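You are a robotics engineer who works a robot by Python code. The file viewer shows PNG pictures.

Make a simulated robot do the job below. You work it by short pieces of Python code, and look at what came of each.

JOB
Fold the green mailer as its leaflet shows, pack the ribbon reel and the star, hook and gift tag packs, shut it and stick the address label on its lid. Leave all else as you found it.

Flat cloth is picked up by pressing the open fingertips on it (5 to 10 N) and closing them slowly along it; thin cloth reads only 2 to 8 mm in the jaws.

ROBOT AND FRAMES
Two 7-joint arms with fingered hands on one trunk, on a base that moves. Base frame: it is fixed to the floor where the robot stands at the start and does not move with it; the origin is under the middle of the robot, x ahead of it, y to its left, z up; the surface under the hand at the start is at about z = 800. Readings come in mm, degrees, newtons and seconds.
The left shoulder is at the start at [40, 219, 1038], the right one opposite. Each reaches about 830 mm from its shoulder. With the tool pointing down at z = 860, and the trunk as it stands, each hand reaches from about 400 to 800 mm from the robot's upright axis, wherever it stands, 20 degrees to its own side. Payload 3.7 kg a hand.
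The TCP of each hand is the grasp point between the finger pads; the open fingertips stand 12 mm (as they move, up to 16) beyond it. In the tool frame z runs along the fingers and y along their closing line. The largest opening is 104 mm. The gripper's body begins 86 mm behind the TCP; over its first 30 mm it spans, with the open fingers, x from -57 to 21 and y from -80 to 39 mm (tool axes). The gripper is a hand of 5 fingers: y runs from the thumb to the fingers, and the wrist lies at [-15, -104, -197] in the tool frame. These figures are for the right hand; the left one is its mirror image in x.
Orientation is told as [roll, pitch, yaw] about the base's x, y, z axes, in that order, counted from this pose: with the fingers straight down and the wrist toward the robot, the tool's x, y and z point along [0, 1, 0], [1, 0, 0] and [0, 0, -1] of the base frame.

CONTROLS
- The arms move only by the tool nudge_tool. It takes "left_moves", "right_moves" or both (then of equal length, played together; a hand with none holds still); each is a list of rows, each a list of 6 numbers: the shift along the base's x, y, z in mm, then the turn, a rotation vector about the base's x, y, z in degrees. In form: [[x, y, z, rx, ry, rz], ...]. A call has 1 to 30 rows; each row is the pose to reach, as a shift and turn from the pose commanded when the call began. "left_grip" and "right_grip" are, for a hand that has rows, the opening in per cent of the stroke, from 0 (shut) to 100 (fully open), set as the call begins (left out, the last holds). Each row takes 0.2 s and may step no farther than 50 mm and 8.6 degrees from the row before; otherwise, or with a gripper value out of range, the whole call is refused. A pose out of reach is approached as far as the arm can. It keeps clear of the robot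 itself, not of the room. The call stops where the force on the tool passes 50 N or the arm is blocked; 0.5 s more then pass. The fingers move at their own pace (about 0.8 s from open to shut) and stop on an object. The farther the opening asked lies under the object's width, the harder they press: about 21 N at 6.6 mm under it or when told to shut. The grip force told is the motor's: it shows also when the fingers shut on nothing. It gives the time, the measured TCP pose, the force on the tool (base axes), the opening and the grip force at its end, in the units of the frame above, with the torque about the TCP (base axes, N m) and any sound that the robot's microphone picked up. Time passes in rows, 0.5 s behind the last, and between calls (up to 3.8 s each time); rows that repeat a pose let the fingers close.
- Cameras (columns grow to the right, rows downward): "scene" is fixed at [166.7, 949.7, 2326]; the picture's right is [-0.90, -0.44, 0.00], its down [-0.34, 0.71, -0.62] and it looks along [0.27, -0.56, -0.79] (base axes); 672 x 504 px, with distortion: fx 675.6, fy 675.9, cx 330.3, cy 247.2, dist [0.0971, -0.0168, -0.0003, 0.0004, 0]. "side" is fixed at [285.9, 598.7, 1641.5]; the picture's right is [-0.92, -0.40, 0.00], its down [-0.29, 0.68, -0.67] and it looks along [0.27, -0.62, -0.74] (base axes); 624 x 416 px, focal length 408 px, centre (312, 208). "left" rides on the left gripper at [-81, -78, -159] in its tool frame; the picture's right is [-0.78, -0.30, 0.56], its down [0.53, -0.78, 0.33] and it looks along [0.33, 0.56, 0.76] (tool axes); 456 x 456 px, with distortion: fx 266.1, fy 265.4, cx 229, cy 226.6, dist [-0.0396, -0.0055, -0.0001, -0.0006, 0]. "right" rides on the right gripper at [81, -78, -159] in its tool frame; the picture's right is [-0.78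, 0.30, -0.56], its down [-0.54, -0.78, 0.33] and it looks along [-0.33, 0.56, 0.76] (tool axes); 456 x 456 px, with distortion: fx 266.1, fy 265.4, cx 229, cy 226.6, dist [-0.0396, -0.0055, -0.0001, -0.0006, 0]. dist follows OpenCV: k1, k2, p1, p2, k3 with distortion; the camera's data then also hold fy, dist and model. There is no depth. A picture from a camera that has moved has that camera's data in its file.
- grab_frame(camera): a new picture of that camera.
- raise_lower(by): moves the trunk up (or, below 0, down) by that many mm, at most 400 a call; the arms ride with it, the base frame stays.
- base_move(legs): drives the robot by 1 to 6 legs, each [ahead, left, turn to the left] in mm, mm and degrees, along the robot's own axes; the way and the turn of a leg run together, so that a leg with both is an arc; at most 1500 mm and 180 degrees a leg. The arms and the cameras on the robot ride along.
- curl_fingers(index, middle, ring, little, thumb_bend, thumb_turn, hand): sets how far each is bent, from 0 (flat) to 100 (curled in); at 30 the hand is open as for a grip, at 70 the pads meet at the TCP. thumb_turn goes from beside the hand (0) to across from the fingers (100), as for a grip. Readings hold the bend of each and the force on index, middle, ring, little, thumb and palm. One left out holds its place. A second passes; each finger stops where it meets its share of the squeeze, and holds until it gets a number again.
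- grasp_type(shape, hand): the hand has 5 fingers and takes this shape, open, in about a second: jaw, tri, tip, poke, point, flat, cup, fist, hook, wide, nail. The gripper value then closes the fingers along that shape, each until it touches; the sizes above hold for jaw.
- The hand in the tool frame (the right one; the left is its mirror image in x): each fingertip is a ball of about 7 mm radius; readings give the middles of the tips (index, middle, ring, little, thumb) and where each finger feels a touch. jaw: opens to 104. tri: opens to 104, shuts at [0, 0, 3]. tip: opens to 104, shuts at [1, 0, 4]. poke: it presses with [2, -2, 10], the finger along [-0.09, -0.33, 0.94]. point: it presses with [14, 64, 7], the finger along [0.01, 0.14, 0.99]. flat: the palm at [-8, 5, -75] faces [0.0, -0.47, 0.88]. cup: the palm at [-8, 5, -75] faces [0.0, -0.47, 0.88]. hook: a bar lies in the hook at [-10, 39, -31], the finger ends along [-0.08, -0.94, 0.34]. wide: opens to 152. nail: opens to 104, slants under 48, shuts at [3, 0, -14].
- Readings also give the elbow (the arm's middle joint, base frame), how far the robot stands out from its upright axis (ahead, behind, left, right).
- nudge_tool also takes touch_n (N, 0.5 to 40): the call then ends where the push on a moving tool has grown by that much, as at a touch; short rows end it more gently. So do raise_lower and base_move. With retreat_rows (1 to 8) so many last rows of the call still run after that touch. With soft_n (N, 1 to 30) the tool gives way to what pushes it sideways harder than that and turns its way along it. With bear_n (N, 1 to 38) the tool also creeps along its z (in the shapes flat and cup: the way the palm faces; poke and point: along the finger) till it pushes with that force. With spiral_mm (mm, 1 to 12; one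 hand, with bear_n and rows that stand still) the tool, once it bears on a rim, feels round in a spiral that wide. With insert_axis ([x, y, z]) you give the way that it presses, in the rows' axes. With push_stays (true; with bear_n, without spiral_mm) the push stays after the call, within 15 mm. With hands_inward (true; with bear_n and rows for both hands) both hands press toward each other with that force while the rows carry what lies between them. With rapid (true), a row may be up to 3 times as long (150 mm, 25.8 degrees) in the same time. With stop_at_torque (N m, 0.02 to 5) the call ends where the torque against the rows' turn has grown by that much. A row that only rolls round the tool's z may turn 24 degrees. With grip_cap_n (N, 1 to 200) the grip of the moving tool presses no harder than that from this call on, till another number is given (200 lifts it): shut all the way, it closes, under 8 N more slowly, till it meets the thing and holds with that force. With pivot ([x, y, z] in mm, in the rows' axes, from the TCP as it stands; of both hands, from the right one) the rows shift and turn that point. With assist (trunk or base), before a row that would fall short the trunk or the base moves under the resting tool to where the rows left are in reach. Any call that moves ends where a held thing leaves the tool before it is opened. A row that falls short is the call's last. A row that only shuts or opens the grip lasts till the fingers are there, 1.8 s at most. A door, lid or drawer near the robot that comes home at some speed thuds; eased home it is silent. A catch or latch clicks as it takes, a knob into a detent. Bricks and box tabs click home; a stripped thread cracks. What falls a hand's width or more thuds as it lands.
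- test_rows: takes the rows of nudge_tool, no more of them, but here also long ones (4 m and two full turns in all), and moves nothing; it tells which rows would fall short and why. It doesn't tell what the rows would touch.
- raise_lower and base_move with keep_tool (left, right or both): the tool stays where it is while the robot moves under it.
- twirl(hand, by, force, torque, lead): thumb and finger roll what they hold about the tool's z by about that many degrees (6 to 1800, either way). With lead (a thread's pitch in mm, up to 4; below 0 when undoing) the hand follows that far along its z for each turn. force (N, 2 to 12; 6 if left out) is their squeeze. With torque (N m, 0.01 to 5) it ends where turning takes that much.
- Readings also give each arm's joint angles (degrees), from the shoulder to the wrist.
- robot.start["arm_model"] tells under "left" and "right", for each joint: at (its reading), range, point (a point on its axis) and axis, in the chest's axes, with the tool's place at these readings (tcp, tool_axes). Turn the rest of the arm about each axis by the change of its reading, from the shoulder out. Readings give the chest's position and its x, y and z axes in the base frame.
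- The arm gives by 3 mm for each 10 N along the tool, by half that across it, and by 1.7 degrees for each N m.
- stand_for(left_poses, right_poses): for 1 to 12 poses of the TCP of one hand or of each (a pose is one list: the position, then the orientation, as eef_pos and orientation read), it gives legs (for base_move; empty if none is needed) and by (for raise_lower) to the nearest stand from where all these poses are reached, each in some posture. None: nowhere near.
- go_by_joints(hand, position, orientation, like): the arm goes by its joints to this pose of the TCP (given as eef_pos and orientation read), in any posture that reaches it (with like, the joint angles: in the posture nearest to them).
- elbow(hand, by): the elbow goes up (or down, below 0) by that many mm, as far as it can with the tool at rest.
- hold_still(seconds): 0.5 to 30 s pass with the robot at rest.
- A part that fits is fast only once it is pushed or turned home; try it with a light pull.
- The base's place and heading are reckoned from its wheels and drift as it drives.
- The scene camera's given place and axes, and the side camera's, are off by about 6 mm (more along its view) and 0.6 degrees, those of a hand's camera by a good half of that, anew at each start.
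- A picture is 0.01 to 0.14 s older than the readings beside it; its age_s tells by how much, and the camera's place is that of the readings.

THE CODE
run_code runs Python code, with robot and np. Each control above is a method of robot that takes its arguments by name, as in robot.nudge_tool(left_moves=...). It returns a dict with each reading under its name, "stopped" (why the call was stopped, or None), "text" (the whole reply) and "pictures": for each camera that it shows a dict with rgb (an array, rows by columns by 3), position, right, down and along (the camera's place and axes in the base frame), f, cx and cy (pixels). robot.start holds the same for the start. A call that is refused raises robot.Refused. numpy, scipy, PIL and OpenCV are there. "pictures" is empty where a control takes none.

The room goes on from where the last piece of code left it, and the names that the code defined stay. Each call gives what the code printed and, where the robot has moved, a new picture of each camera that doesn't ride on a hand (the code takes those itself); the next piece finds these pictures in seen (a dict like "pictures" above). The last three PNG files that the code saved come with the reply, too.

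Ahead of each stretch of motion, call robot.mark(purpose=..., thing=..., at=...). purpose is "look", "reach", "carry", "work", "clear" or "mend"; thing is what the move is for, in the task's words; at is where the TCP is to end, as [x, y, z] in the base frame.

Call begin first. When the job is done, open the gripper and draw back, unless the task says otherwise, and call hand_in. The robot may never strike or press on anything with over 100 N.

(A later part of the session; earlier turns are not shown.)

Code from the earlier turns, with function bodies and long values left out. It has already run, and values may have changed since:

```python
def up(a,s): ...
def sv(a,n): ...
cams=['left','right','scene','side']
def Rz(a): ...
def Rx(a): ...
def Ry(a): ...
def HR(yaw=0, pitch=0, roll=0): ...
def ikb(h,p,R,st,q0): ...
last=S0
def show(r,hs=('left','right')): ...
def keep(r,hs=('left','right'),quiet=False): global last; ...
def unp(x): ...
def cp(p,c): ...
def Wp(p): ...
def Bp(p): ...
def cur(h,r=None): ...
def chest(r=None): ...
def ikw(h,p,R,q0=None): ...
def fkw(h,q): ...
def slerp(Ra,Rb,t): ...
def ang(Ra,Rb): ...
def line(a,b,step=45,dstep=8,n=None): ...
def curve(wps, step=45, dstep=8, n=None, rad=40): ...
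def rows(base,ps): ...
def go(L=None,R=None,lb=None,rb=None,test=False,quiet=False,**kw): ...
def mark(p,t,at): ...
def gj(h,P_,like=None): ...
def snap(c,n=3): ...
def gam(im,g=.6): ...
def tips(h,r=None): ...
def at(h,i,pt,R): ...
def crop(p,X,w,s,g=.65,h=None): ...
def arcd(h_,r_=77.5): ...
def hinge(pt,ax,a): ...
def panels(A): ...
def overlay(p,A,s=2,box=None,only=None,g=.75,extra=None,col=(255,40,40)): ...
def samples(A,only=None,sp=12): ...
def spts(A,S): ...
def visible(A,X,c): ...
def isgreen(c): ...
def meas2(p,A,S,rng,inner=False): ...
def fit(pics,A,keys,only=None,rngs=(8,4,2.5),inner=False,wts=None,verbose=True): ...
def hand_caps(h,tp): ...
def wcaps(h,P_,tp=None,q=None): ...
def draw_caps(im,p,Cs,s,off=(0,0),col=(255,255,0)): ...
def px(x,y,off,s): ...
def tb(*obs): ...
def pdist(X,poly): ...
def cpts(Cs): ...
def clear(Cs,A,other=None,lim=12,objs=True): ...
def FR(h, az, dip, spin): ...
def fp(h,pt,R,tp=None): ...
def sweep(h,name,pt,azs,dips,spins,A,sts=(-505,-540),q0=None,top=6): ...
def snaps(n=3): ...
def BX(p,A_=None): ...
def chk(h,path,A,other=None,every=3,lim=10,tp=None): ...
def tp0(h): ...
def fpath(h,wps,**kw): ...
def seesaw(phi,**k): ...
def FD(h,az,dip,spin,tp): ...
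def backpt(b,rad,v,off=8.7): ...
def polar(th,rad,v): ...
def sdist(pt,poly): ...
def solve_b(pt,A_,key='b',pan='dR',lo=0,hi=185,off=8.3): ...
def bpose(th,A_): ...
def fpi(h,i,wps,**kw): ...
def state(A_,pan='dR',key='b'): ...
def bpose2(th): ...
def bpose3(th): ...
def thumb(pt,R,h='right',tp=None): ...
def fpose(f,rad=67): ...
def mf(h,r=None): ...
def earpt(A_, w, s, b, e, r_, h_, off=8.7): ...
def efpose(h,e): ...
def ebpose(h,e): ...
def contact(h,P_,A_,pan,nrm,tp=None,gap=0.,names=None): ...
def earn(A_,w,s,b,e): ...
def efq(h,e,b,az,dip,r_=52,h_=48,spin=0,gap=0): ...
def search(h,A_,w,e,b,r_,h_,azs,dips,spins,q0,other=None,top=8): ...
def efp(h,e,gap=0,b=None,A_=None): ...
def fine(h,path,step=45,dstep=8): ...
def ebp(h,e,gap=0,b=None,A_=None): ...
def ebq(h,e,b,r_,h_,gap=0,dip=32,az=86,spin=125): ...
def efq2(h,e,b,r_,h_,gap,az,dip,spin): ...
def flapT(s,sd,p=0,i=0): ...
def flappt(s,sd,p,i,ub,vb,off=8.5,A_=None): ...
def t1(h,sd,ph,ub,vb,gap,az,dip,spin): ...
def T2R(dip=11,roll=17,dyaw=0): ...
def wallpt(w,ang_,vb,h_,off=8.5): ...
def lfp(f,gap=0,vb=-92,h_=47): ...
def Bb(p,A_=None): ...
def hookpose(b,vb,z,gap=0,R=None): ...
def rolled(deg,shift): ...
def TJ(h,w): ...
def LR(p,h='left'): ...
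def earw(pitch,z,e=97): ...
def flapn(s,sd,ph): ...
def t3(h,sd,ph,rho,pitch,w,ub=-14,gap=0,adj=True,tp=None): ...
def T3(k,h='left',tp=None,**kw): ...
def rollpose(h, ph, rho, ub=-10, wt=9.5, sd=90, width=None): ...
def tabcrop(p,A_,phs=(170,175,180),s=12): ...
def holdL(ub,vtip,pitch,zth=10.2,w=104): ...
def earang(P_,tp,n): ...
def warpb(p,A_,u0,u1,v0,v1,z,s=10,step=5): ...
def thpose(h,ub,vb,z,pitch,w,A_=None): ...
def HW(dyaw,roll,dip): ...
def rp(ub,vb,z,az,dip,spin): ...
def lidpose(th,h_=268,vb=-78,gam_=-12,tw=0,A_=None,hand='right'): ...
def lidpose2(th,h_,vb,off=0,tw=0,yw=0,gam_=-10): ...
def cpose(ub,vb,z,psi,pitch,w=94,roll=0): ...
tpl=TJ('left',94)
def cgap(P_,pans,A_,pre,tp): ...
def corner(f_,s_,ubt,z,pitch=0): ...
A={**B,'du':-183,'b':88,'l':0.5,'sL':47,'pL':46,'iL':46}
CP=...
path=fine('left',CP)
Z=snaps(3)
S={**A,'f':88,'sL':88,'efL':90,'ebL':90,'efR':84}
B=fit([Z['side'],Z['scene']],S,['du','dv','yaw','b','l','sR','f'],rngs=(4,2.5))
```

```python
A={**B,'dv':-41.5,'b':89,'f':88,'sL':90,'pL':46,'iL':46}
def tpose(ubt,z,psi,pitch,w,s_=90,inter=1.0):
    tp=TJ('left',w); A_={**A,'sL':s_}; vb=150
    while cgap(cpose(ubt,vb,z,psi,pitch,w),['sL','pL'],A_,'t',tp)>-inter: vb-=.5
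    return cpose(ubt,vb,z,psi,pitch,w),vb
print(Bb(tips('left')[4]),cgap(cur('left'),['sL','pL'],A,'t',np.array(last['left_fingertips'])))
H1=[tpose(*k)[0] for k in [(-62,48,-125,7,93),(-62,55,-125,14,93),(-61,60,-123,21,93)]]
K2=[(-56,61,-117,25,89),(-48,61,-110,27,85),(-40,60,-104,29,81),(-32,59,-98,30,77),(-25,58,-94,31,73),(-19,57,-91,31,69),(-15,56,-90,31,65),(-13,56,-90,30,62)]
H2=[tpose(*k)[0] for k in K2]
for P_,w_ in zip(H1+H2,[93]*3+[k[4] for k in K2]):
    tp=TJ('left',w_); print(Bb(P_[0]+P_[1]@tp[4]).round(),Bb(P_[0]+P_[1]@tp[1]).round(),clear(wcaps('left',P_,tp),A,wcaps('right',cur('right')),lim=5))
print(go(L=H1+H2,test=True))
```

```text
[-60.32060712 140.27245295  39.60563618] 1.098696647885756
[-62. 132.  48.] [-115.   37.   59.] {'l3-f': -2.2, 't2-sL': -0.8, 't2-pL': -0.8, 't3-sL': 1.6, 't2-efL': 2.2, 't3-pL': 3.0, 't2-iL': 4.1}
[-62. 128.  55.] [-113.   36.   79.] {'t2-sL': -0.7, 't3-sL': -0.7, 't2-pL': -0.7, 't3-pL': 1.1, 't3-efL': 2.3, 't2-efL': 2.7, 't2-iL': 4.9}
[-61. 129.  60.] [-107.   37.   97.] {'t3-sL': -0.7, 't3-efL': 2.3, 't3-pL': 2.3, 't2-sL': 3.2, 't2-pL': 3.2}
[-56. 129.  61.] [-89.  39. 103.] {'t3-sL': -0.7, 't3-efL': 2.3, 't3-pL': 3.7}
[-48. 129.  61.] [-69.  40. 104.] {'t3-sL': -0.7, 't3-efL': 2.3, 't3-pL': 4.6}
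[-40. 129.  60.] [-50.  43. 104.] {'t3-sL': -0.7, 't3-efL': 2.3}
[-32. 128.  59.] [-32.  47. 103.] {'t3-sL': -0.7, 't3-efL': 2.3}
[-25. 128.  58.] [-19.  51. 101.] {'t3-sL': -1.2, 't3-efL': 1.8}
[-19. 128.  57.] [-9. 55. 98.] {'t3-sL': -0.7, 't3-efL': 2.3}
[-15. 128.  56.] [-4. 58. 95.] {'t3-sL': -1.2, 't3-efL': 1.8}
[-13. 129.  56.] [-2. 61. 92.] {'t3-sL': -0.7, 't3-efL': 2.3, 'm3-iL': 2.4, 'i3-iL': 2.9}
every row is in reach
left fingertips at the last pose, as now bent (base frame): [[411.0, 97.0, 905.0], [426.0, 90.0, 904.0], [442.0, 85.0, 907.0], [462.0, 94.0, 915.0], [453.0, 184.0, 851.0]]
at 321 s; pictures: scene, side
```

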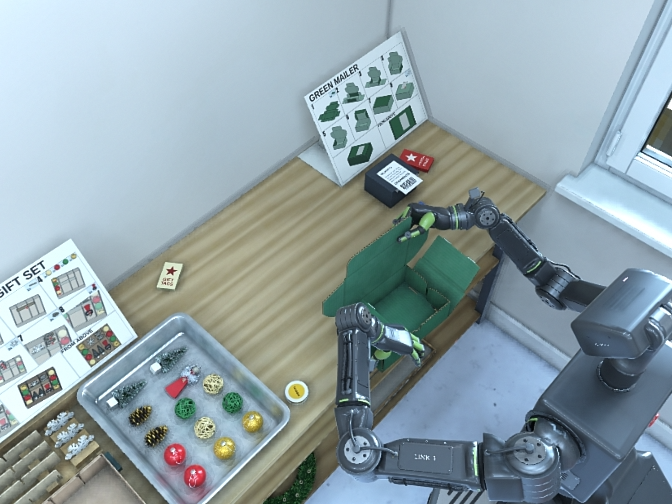

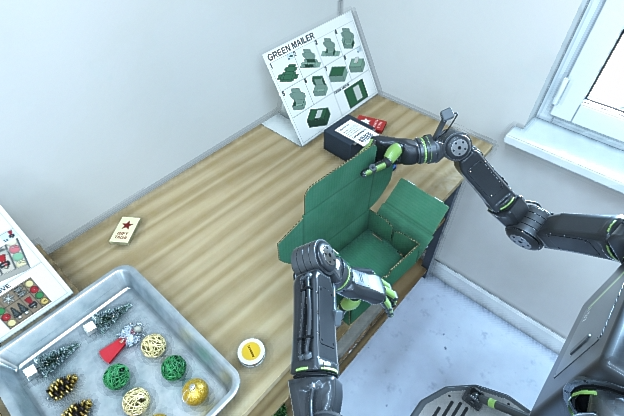

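```python
mark('reach','green mailer, left inner wall',H2[-1][0])
r=go(L=fine('left',H1),quiet=True)
print(last['left_finger forces'],last['left_gripper_width'])
r=go(L=fine('left',H2),left_grip=60)
print(last['left_fingertips'],last.get('left_touch'))
Z=snaps(3)
B=fit([Z['side'],Z['scene']],{**A,'f':85},['du','dv','yaw','b','l','sR','f'],rngs=(4,2.5))
sv(np.hstack([overlay(Z['side'],B,4,(245,120,455,350)),overlay(Z['scene'],B,4,(285,180,495,410))]),'a.png')
sv(np.hstack([overlay(Z['left'],B,2),overlay(Z['right'],B,2)]),'c.png')
```

```text
[0.0, 0.0, 0.1, 0.0, 1.0, 0.0] 90.3
t 324.5 stopped: None
 l: p [-186.2   55.8   79.7] ypr [-95.8  30.    0.5] F [ 0.5  1.  -0.3] T [ 0.01 -0.02  0.  ] jaw w 65.1 ff [0.1, 0.1, 0.1, 0.1, 1.1, 0.1] q [62, 41, -58, 74, 130, -73, -76]
 r: p [-106.6 -120.8  239.8] ypr [-2.7  2.5 80. ] F [ 0.6 -3.9 10.8] T [-0.07 -0.11  0.07] jaw w 0.0 ff [13.0, 5.2, 3.3, 2.1, 22.8, 0.3] q [41, 20, -13, 97, 69, -55, 55]
  | left joints allow a turn about the tool's z of: [100.0, -60.0]
[[-6.9, 38.6, 4.9], [10.8, 36.9, 4.2], [26.7, 35.8, -0.2], [42.2, 36.1, -12.3], [2.0, -39.3, 3.0]] [None, None, None, None, [1.9, -34.1, 6.1]]
fit {'du': (-176.8, 0.3), 'dv': (-46.2, 0.4), 'yaw': (-3.4, 0.1), 'b': (93.8, 0.8), 'l': (-3.5, 1.2), 'sR': (48.2, 0.8), 'f': (244.1, 1.3)} n [78, 106] med 0.35
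at 325 s; pictures: scene, side, a.png, c.png
```

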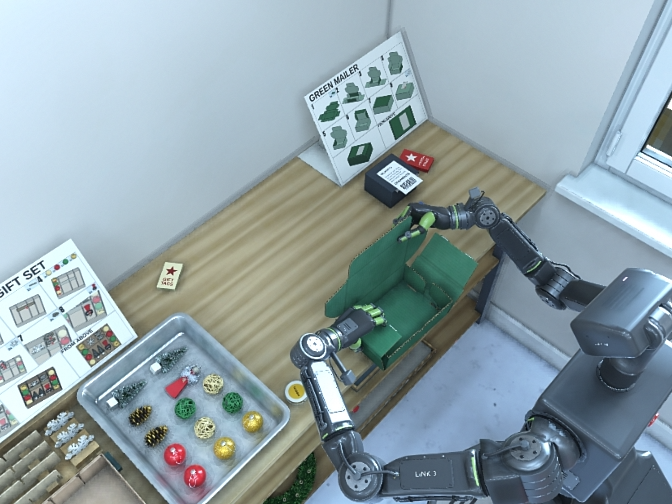

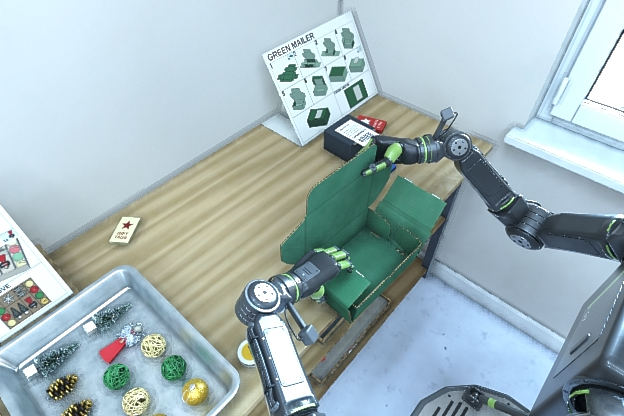

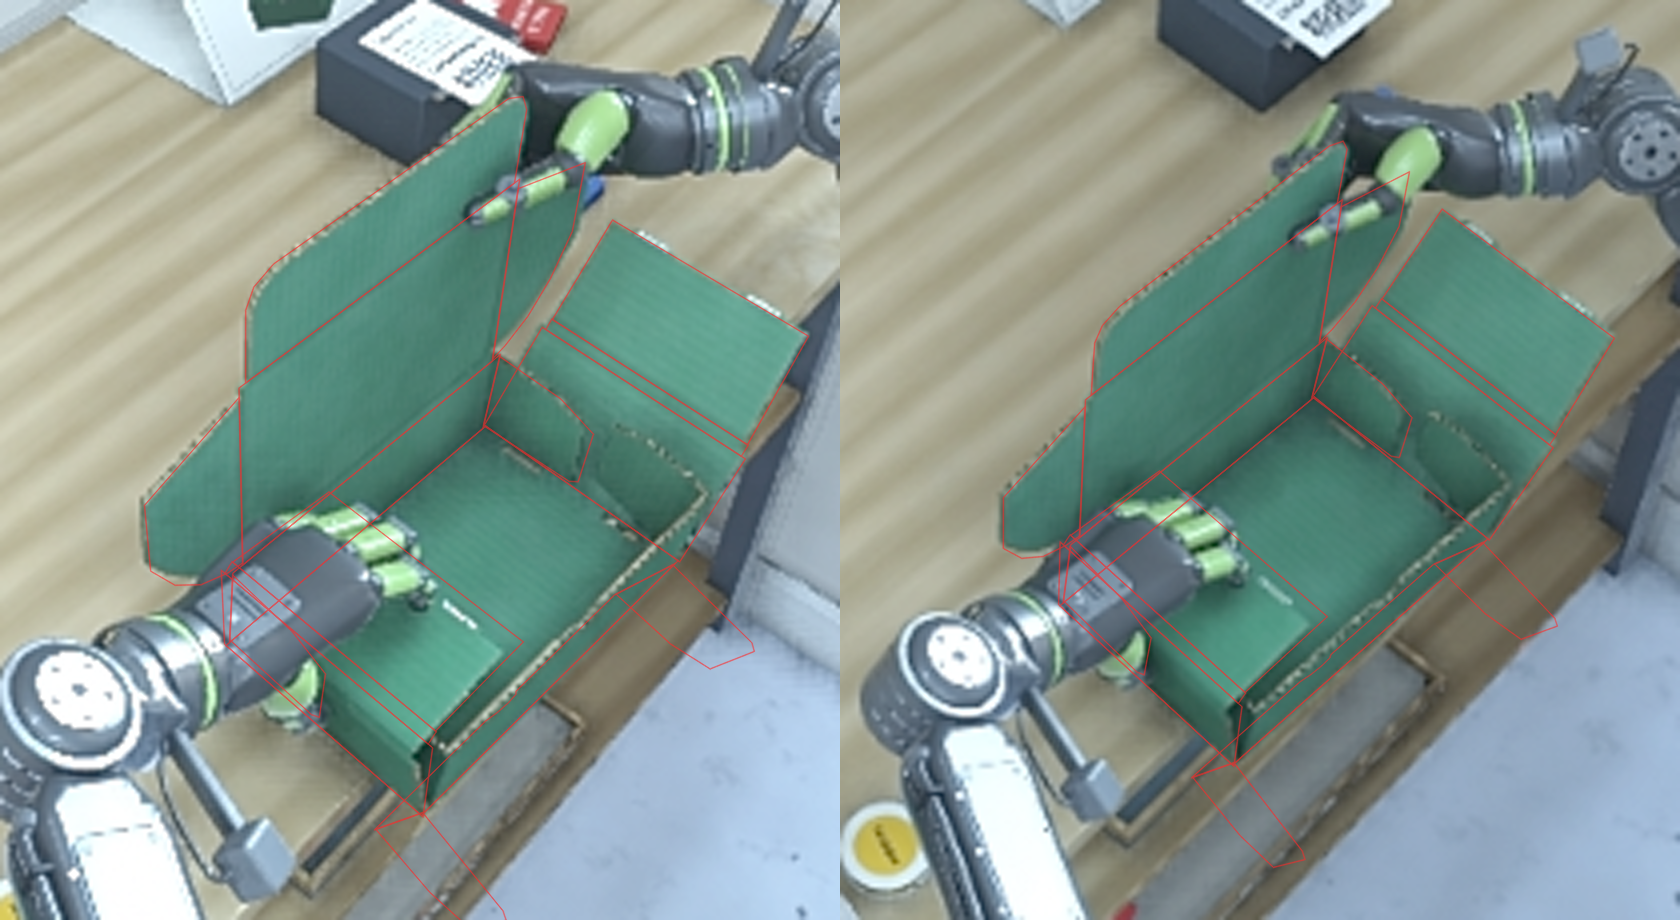

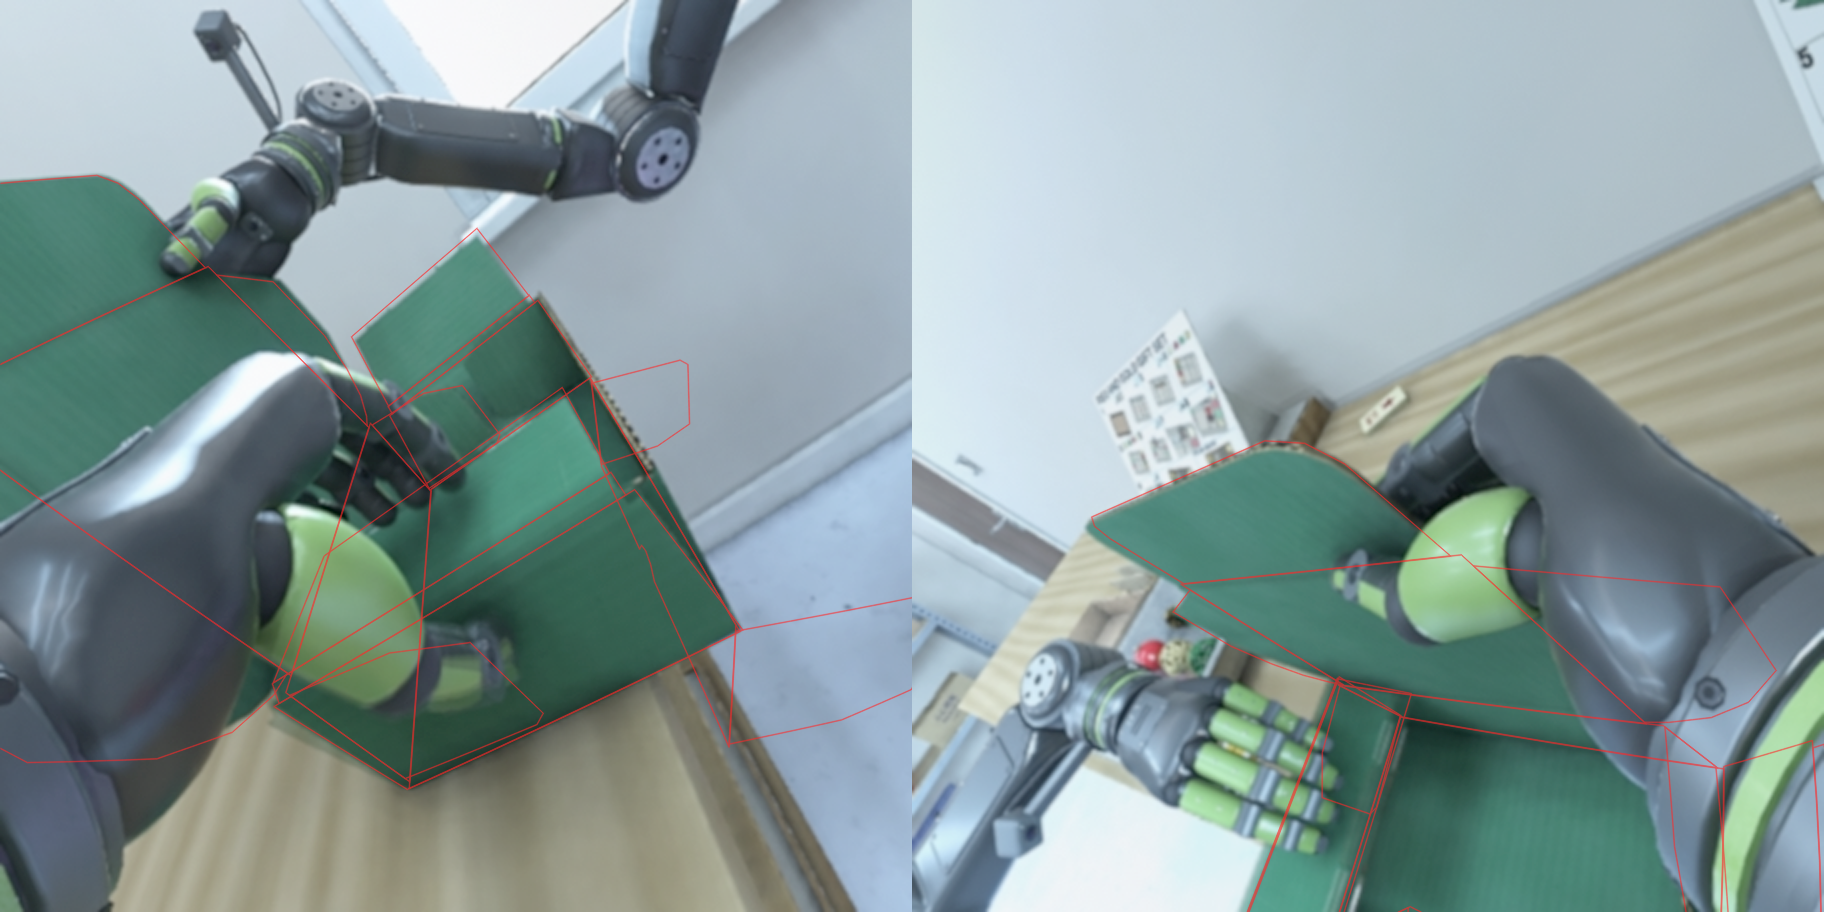

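```python
import inspect
Z=snaps(3)
B={**B,'f':87,'b':90,'l':0,'sL':84,'pL':48,'iL':48}
pics=[Z[c] for c in cams]
print(cams)
B=fit(pics,B,['du','dv','yaw','b','l','sR'],rngs=(5,3,2))
print(cur('left')[0],tips('left').round(1),last['left_touch'] if 'left_touch' in last else None, last['left_opening'] if 'left_opening' in last else [k for k in last])
sv(overlay(Z['side'],B,3,(220,60,560,400)),'a.png')
sv(np.hstack([gam(up(Z['left']['rgb'],2),.7),overlay(Z['left'],B,2)]),'b.png')
sv(np.hstack([gam(up(Z['right']['rgb'],2),.7),overlay(Z['right'],B,2)]),'c.png')
```

```text
['left', 'right', 'scene', 'side']
fit {'du': (-177.4, 0.2), 'dv': (-44.7, 0.4), 'yaw': (-3.0, 0.1), 'b': (94.7, 0.7), 'l': (-4.5, 0.9), 'sR': (46.4, 0.3)} n [88, 43, 103, 77] med 0.42
[-186.16433775   55.82993515   79.7       ] [[-196.6   20.8   94.7]
 [-178.8   20.9   94.6]
 [-162.7   22.5   98. ]
 [-146.8   26.8  108.7]
 [-180.9   88.    57.5]] [None, None, None, None, [1.9, -34.1, 6.1]] ['stopped', 'text', 't', 'left_eef_pos', 'left_orientation', 'left_ft_force', 'left_ft_torque', 'left_gripper_width', 'left_gripper_force', 'left_shape', 'left_bend', 'left_finger forces', 'left_fingertips', 'left_touch', 'left_joint angles', 'left_elbow', 'right_eef_pos', 'right_orientation', 'right_ft_force', 'right_ft_torque', 'right_gripper_width', 'right_gripper_force', 'right_shape', 'right_bend', 'right_finger forces', 'right_fingertips', 'right_touch', 'right_joint angles', 'right_elbow', "left joints allow a turn about the tool's z of", 'trunk travel left (down, up)', 'robot x, y, heading', 'stands out', 'chest position', 'chest axes', 'pictures']
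at 325 s; pictures: a.png, b.png, c.png
```

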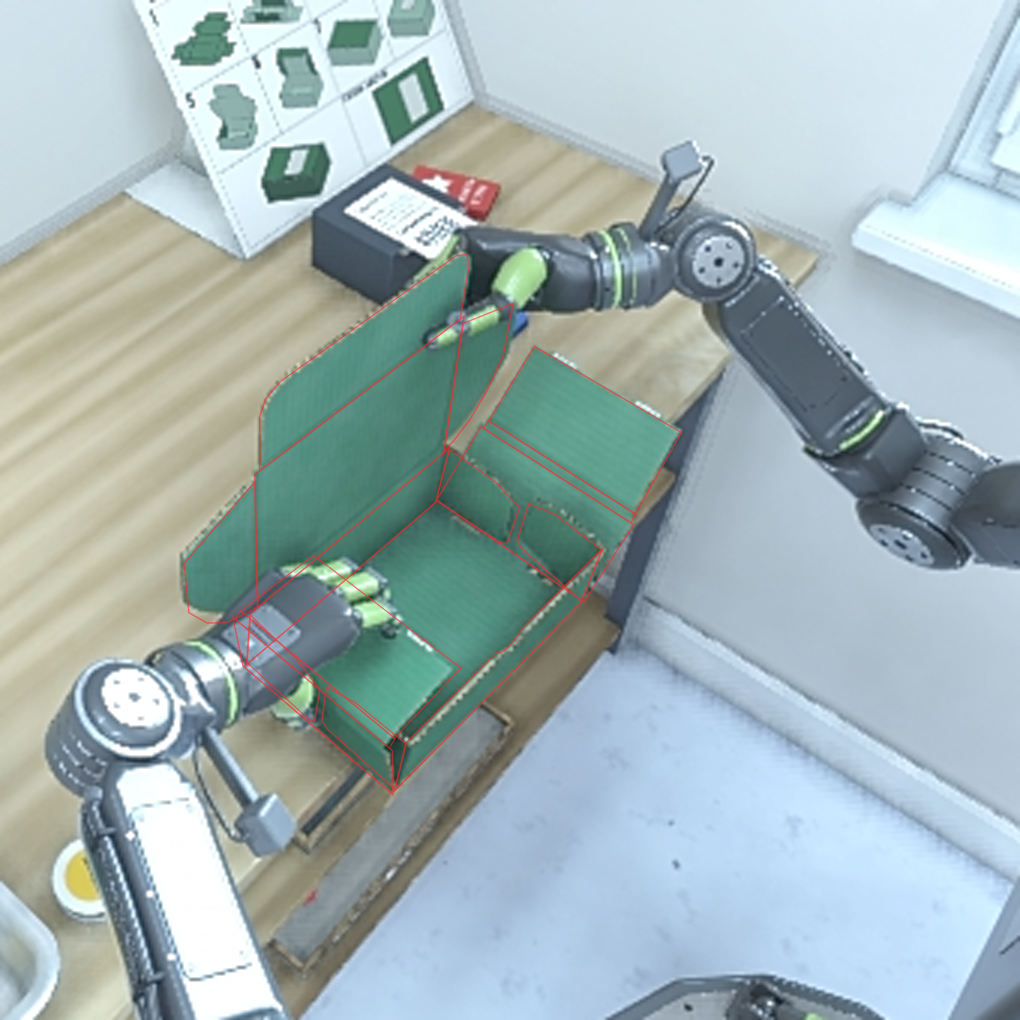

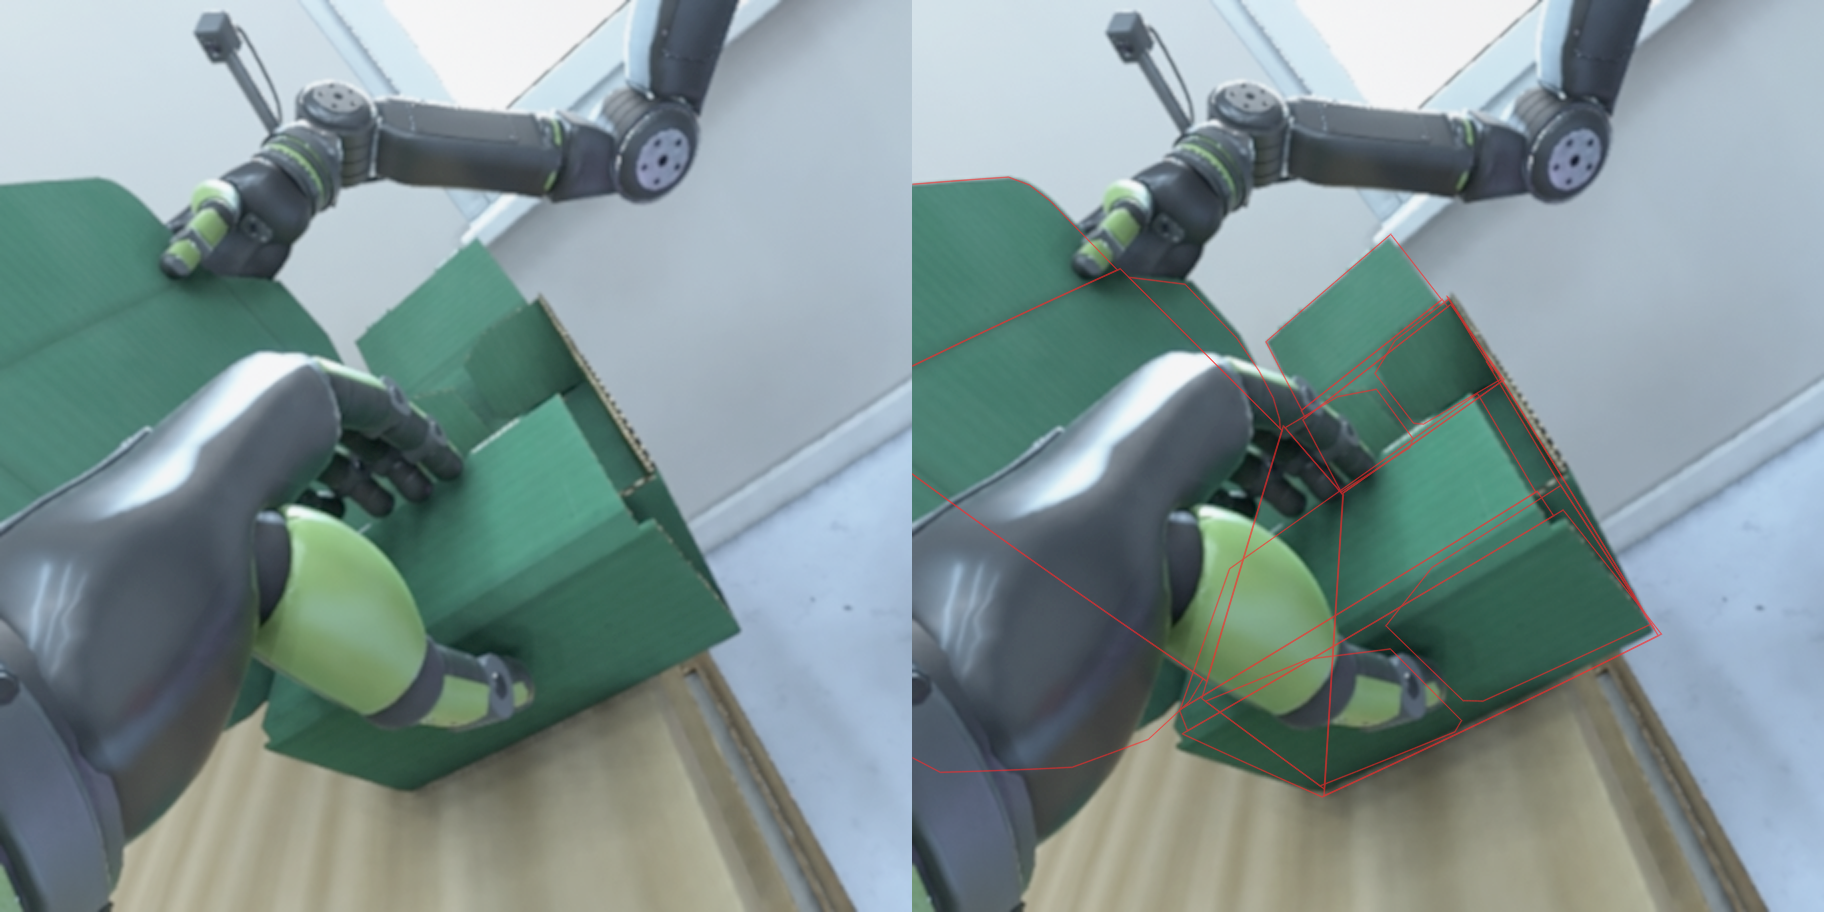

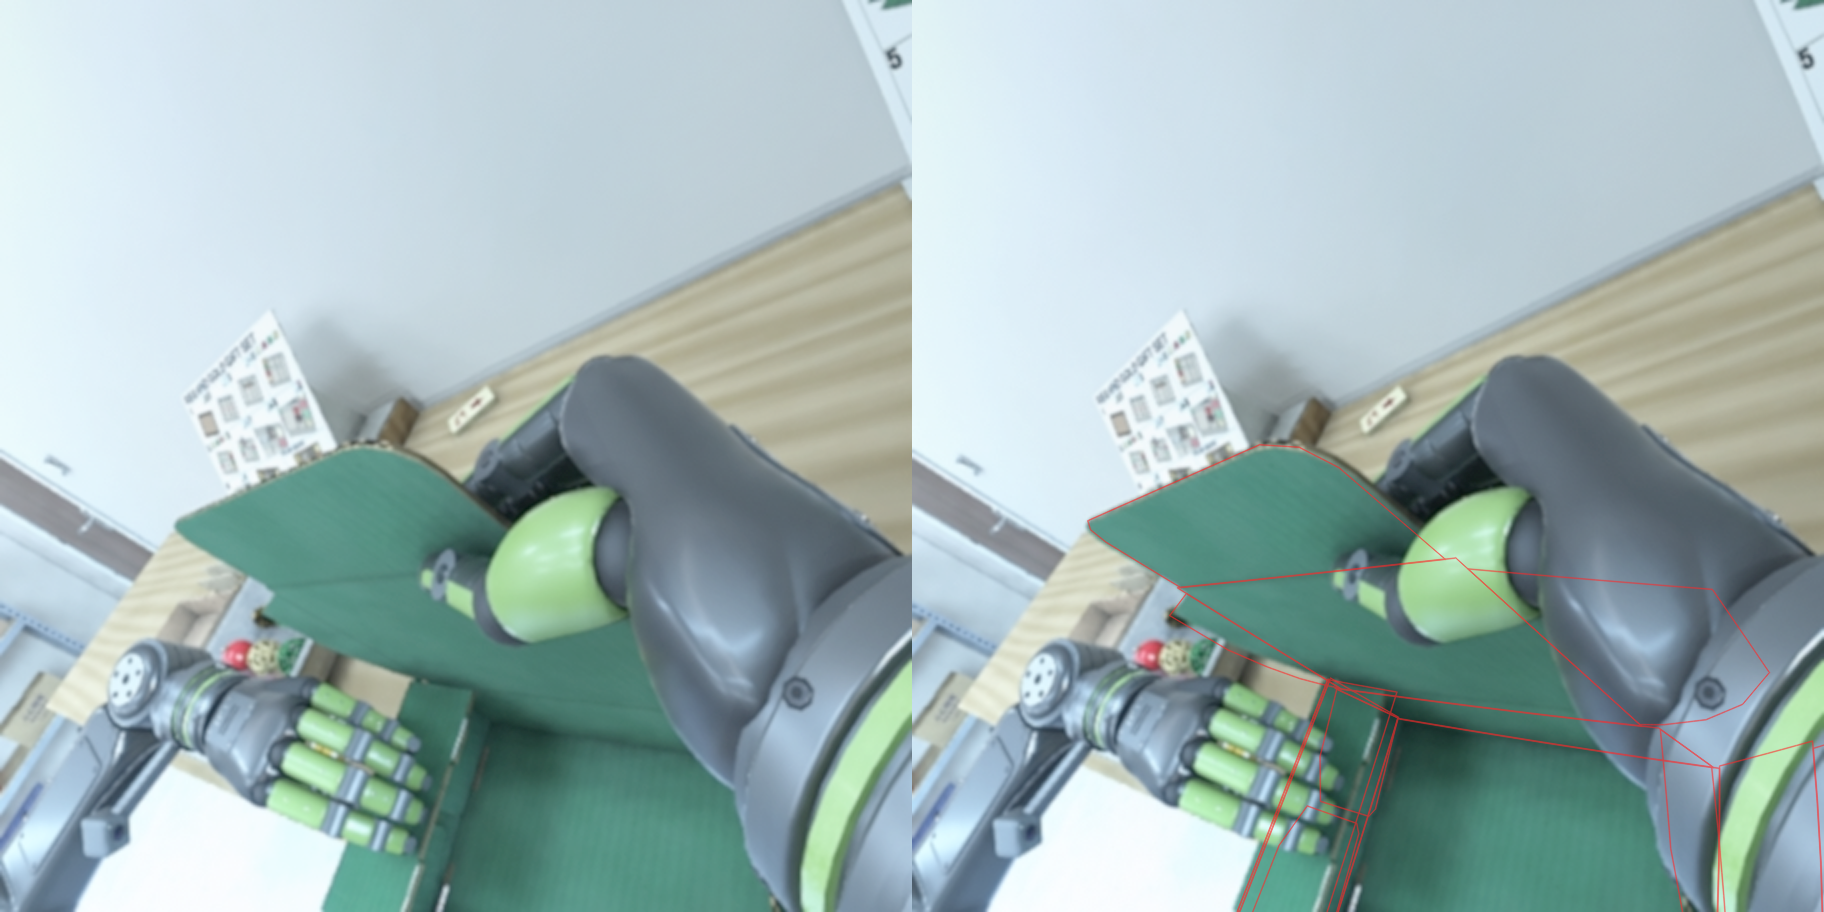

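```python
B={**B,'b':91,'l':0}
C=fit(pics,{**B,'f':85},['f','sL','pL','iL'],only=['f','sL','iL'],rngs=(4,2.5,2))
print(Bb(tips('left'),B).round(1))
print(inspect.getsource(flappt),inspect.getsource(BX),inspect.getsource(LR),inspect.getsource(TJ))
sv(np.hstack([gam(up(Z['left']['rgb'][130:410,110:390],3.4),.7),overlay(Z['left'],C,3.4,(110,130,390,410),only=['f','sL','pL','iL','base','efL'])]),'b.png')
sv(np.hstack([crop(Z['side'],BX([0,100,60],B),130,7),crop(Z['scene'],BX([0,100,60],B),130,7)]),'a.png')
print(last['left_gripper_width'],last['left_finger forces'],last['right_ft_force'])
```

```text
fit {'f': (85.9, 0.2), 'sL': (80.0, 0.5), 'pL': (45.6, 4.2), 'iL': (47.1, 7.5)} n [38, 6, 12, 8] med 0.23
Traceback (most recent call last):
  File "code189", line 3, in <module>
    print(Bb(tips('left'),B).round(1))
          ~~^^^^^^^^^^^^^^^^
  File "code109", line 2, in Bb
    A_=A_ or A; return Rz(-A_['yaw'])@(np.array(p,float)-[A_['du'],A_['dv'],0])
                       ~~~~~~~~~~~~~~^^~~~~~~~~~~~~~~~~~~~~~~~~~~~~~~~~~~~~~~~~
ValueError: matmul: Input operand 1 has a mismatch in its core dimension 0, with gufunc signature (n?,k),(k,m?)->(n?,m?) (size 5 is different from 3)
at 325 s; pictures: none, as the robot has not moved
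```

```python
print(np.array([Bb(t,B) for t in tips('left')]).round(1))
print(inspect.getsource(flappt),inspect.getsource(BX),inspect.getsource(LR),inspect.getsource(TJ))
sv(np.hstack([gam(up(Z['left']['rgb'][130:410,110:390],3),.7),overlay(Z['left'],C,3,(110,130,390,410),only=['f','sL','pL','iL','base','efL'])]),'b.png')
sv(np.hstack([crop(Z['side'],BX([0,100,60],B),130,7),crop(Z['scene'],BX([0,100,60],B),130,7)]),'a.png')
print(last['left_gripper_width'],last['left_finger forces'],last['right_ft_force'])
```

```text
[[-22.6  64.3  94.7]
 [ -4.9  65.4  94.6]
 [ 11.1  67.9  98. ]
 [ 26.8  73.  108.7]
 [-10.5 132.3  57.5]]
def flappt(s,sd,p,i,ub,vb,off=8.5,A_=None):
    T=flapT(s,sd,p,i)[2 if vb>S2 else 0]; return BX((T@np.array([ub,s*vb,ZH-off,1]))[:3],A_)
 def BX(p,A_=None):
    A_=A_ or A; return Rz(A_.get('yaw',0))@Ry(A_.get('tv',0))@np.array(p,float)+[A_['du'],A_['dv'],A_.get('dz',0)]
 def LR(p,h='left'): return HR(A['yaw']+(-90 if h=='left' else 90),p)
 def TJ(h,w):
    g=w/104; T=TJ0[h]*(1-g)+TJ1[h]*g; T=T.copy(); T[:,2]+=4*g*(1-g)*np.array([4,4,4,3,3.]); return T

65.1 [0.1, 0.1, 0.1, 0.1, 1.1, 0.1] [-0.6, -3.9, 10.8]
at 325 s; pictures: b.png, a.png
```

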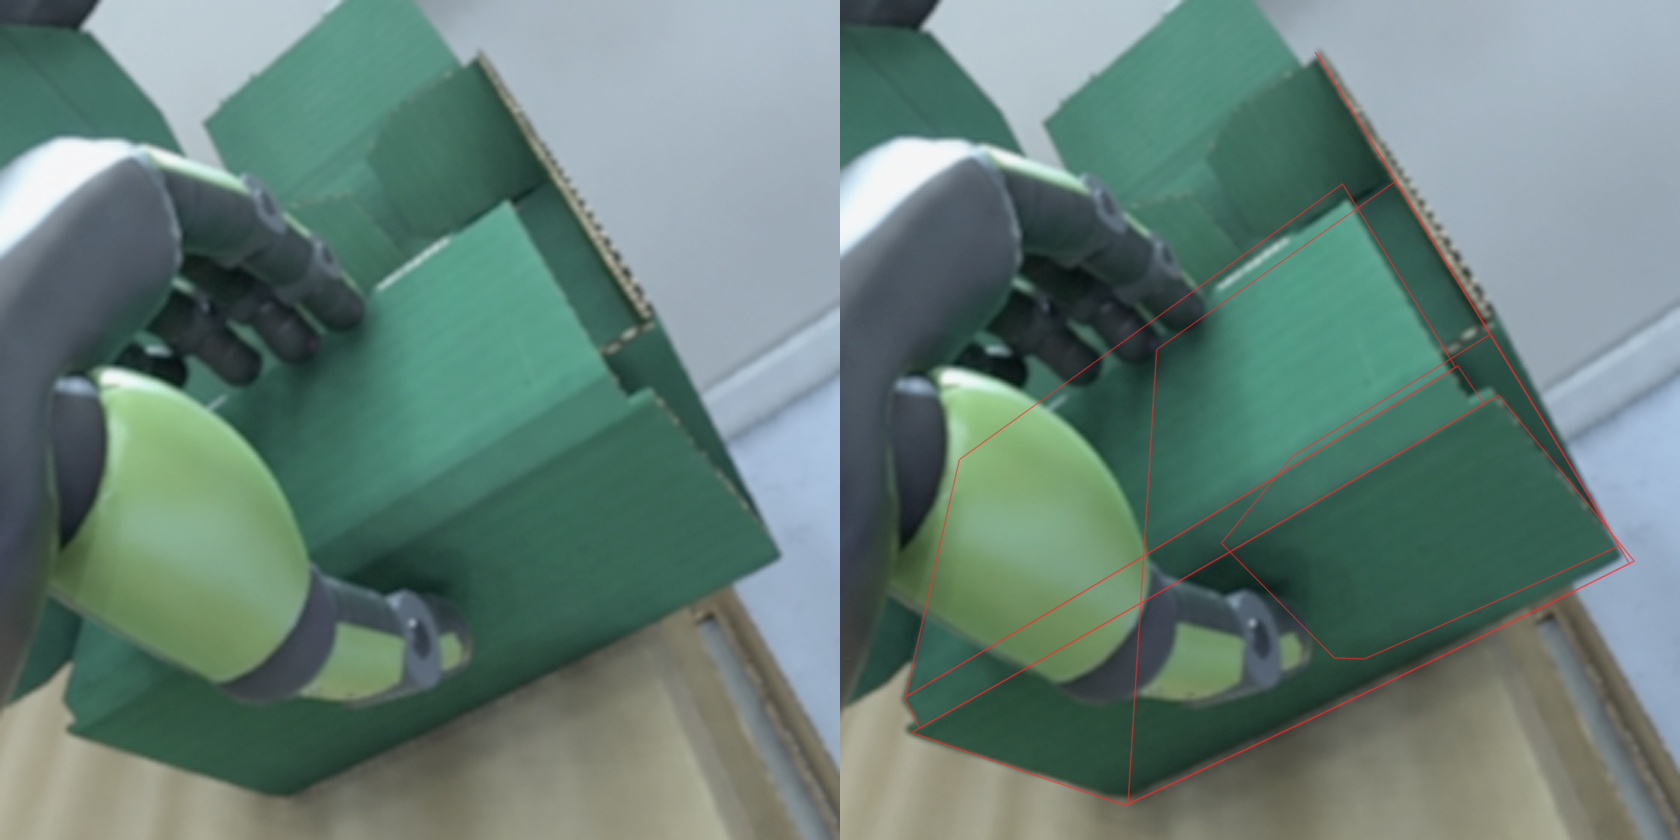

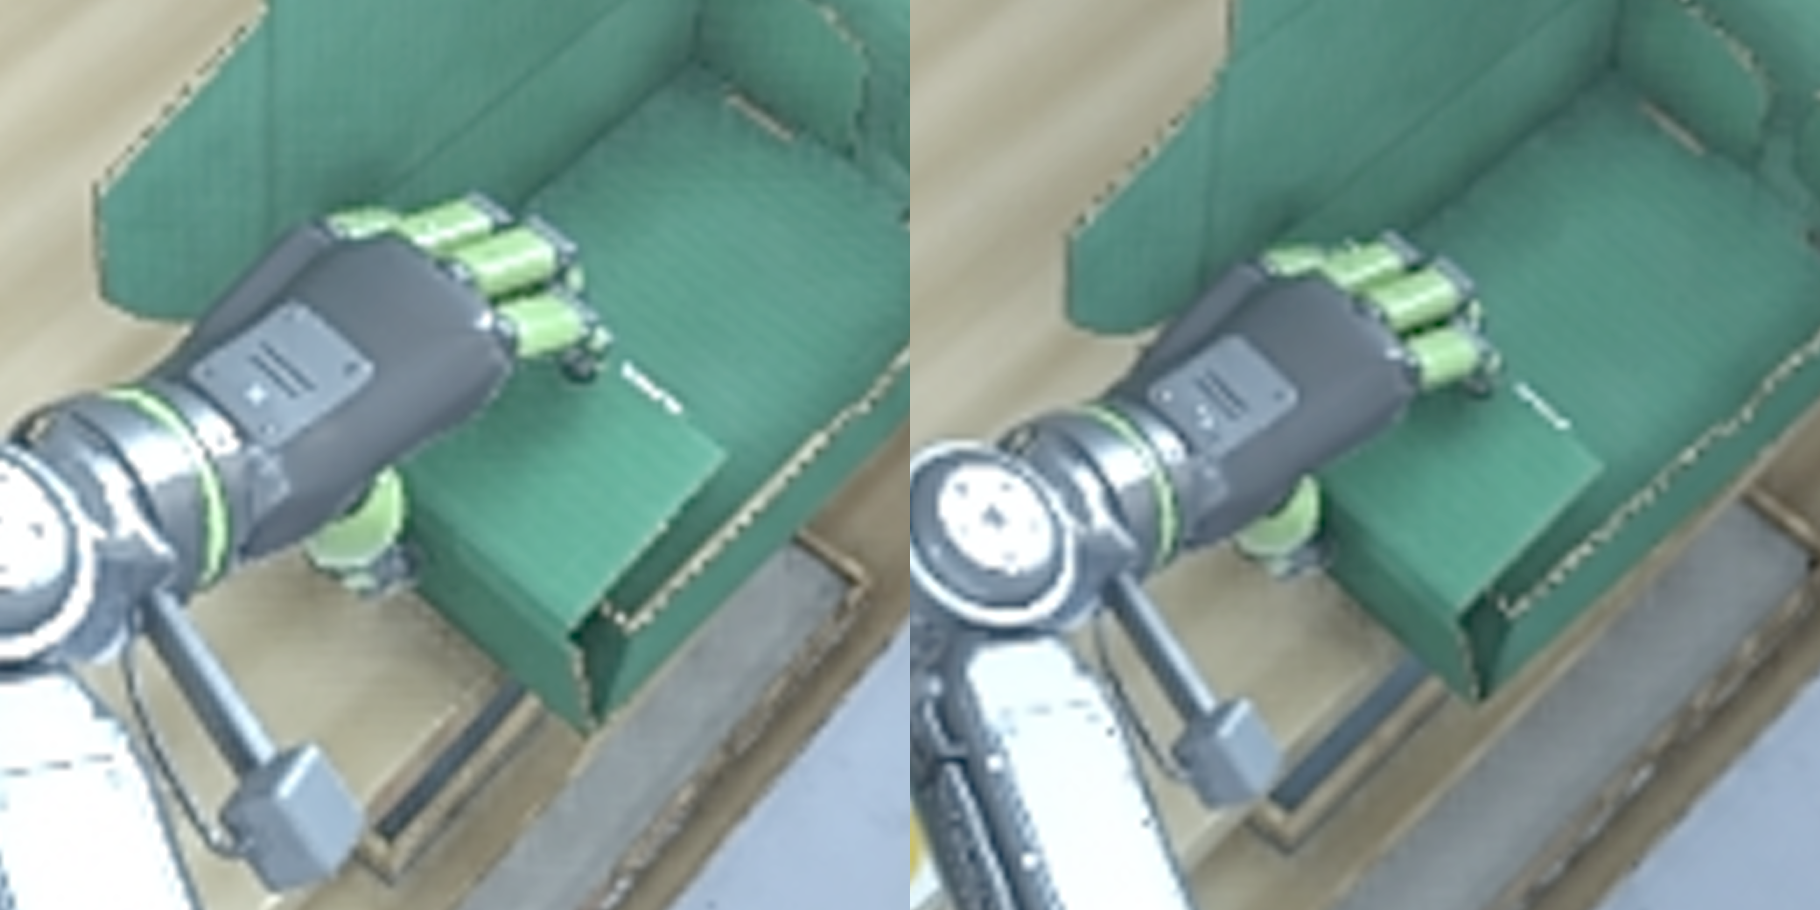

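```python
A={**B,'f':86,'dv':-47.5,'du':-177.4,'yaw':-3.2}
W=[rollpose('left',ph,rho,width=65,wt=8.5) for ph,rho in[(94,52),(102,55),(110,58),(118,61)]]
for w in W: print(w[0][0].round(1),round(w[2],1))
path=fine('left',[w[0] for w in W],step=6,dstep=3); print(len(path))
print(chk('left',path,A,cur('right'),3,5) if 0 else '')
mark('work','left inner wall of the mailer',W[-1][0][0])
r=go(L=path)
Z=snaps(2); pics=[Z[c] for c in cams]
print(np.array([Bb(t,A) for t in tips('left')]).round(1))
sv(np.hstack([gam(up(Z['left']['rgb'][130:410,110:390],3),.7),gam(up(Z['right']['rgb'][276:456,100:280],840/180),.7)]),'b.png')
sv(np.hstack([crop(Z['side'],BX([0,100,60],B),130,7),crop(Z['scene'],BX([0,100,60],B),130,7)]),'a.png')
```

```text
[-192.9   51.8   70.2] 33.0
[-193.    49.7   64.9] 28.1
[-193.1   48.4   58.1] 24.6
[-193.1   47.9   49.2] 23.3
9

t 326.4 stopped: stopped in row 3 (left hand): the held thing left the tool; the commanded pose is now the measured one
 l: p [-187.8   53.8   78. ] ypr [-94.8  31.2  -0.1] F [ 0.6  0.3 -0.3] T [ 0.03 -0.03  0.01] jaw w 61.0 ff [0.0, 0.0, 0.1, 0.0, 1.3, 0.0] q [60, 42, -57, 76, 131, -72, -76]
 r: p [-105.5 -120.6  239.8] ypr [-2.7  2.7 79.9] F [ 0.4 -1.2  2.6] T [-0.02 -0.06  0.05] jaw w 0.0 ff [11.1, 5.7, 3.5, 1.7, 21.1, 0.0] q [41, 20, -13, 97, 70, -55, 54]
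  | left joints allow a turn about the tool's z of: [110.0, -60.0]
  | stopped in row 3 (left hand): the held thing left the tool; the commanded pose is now the measured one
[[-23.3  66.3  94. ]
 [ -6.6  65.4  94.3]
 [  9.5  66.6  98.9]
 [ 25.6  70.2 109.3]
 [-15.5 132.2  55.8]]
at 326 s; pictures: scene, side, b.png, a.png
```

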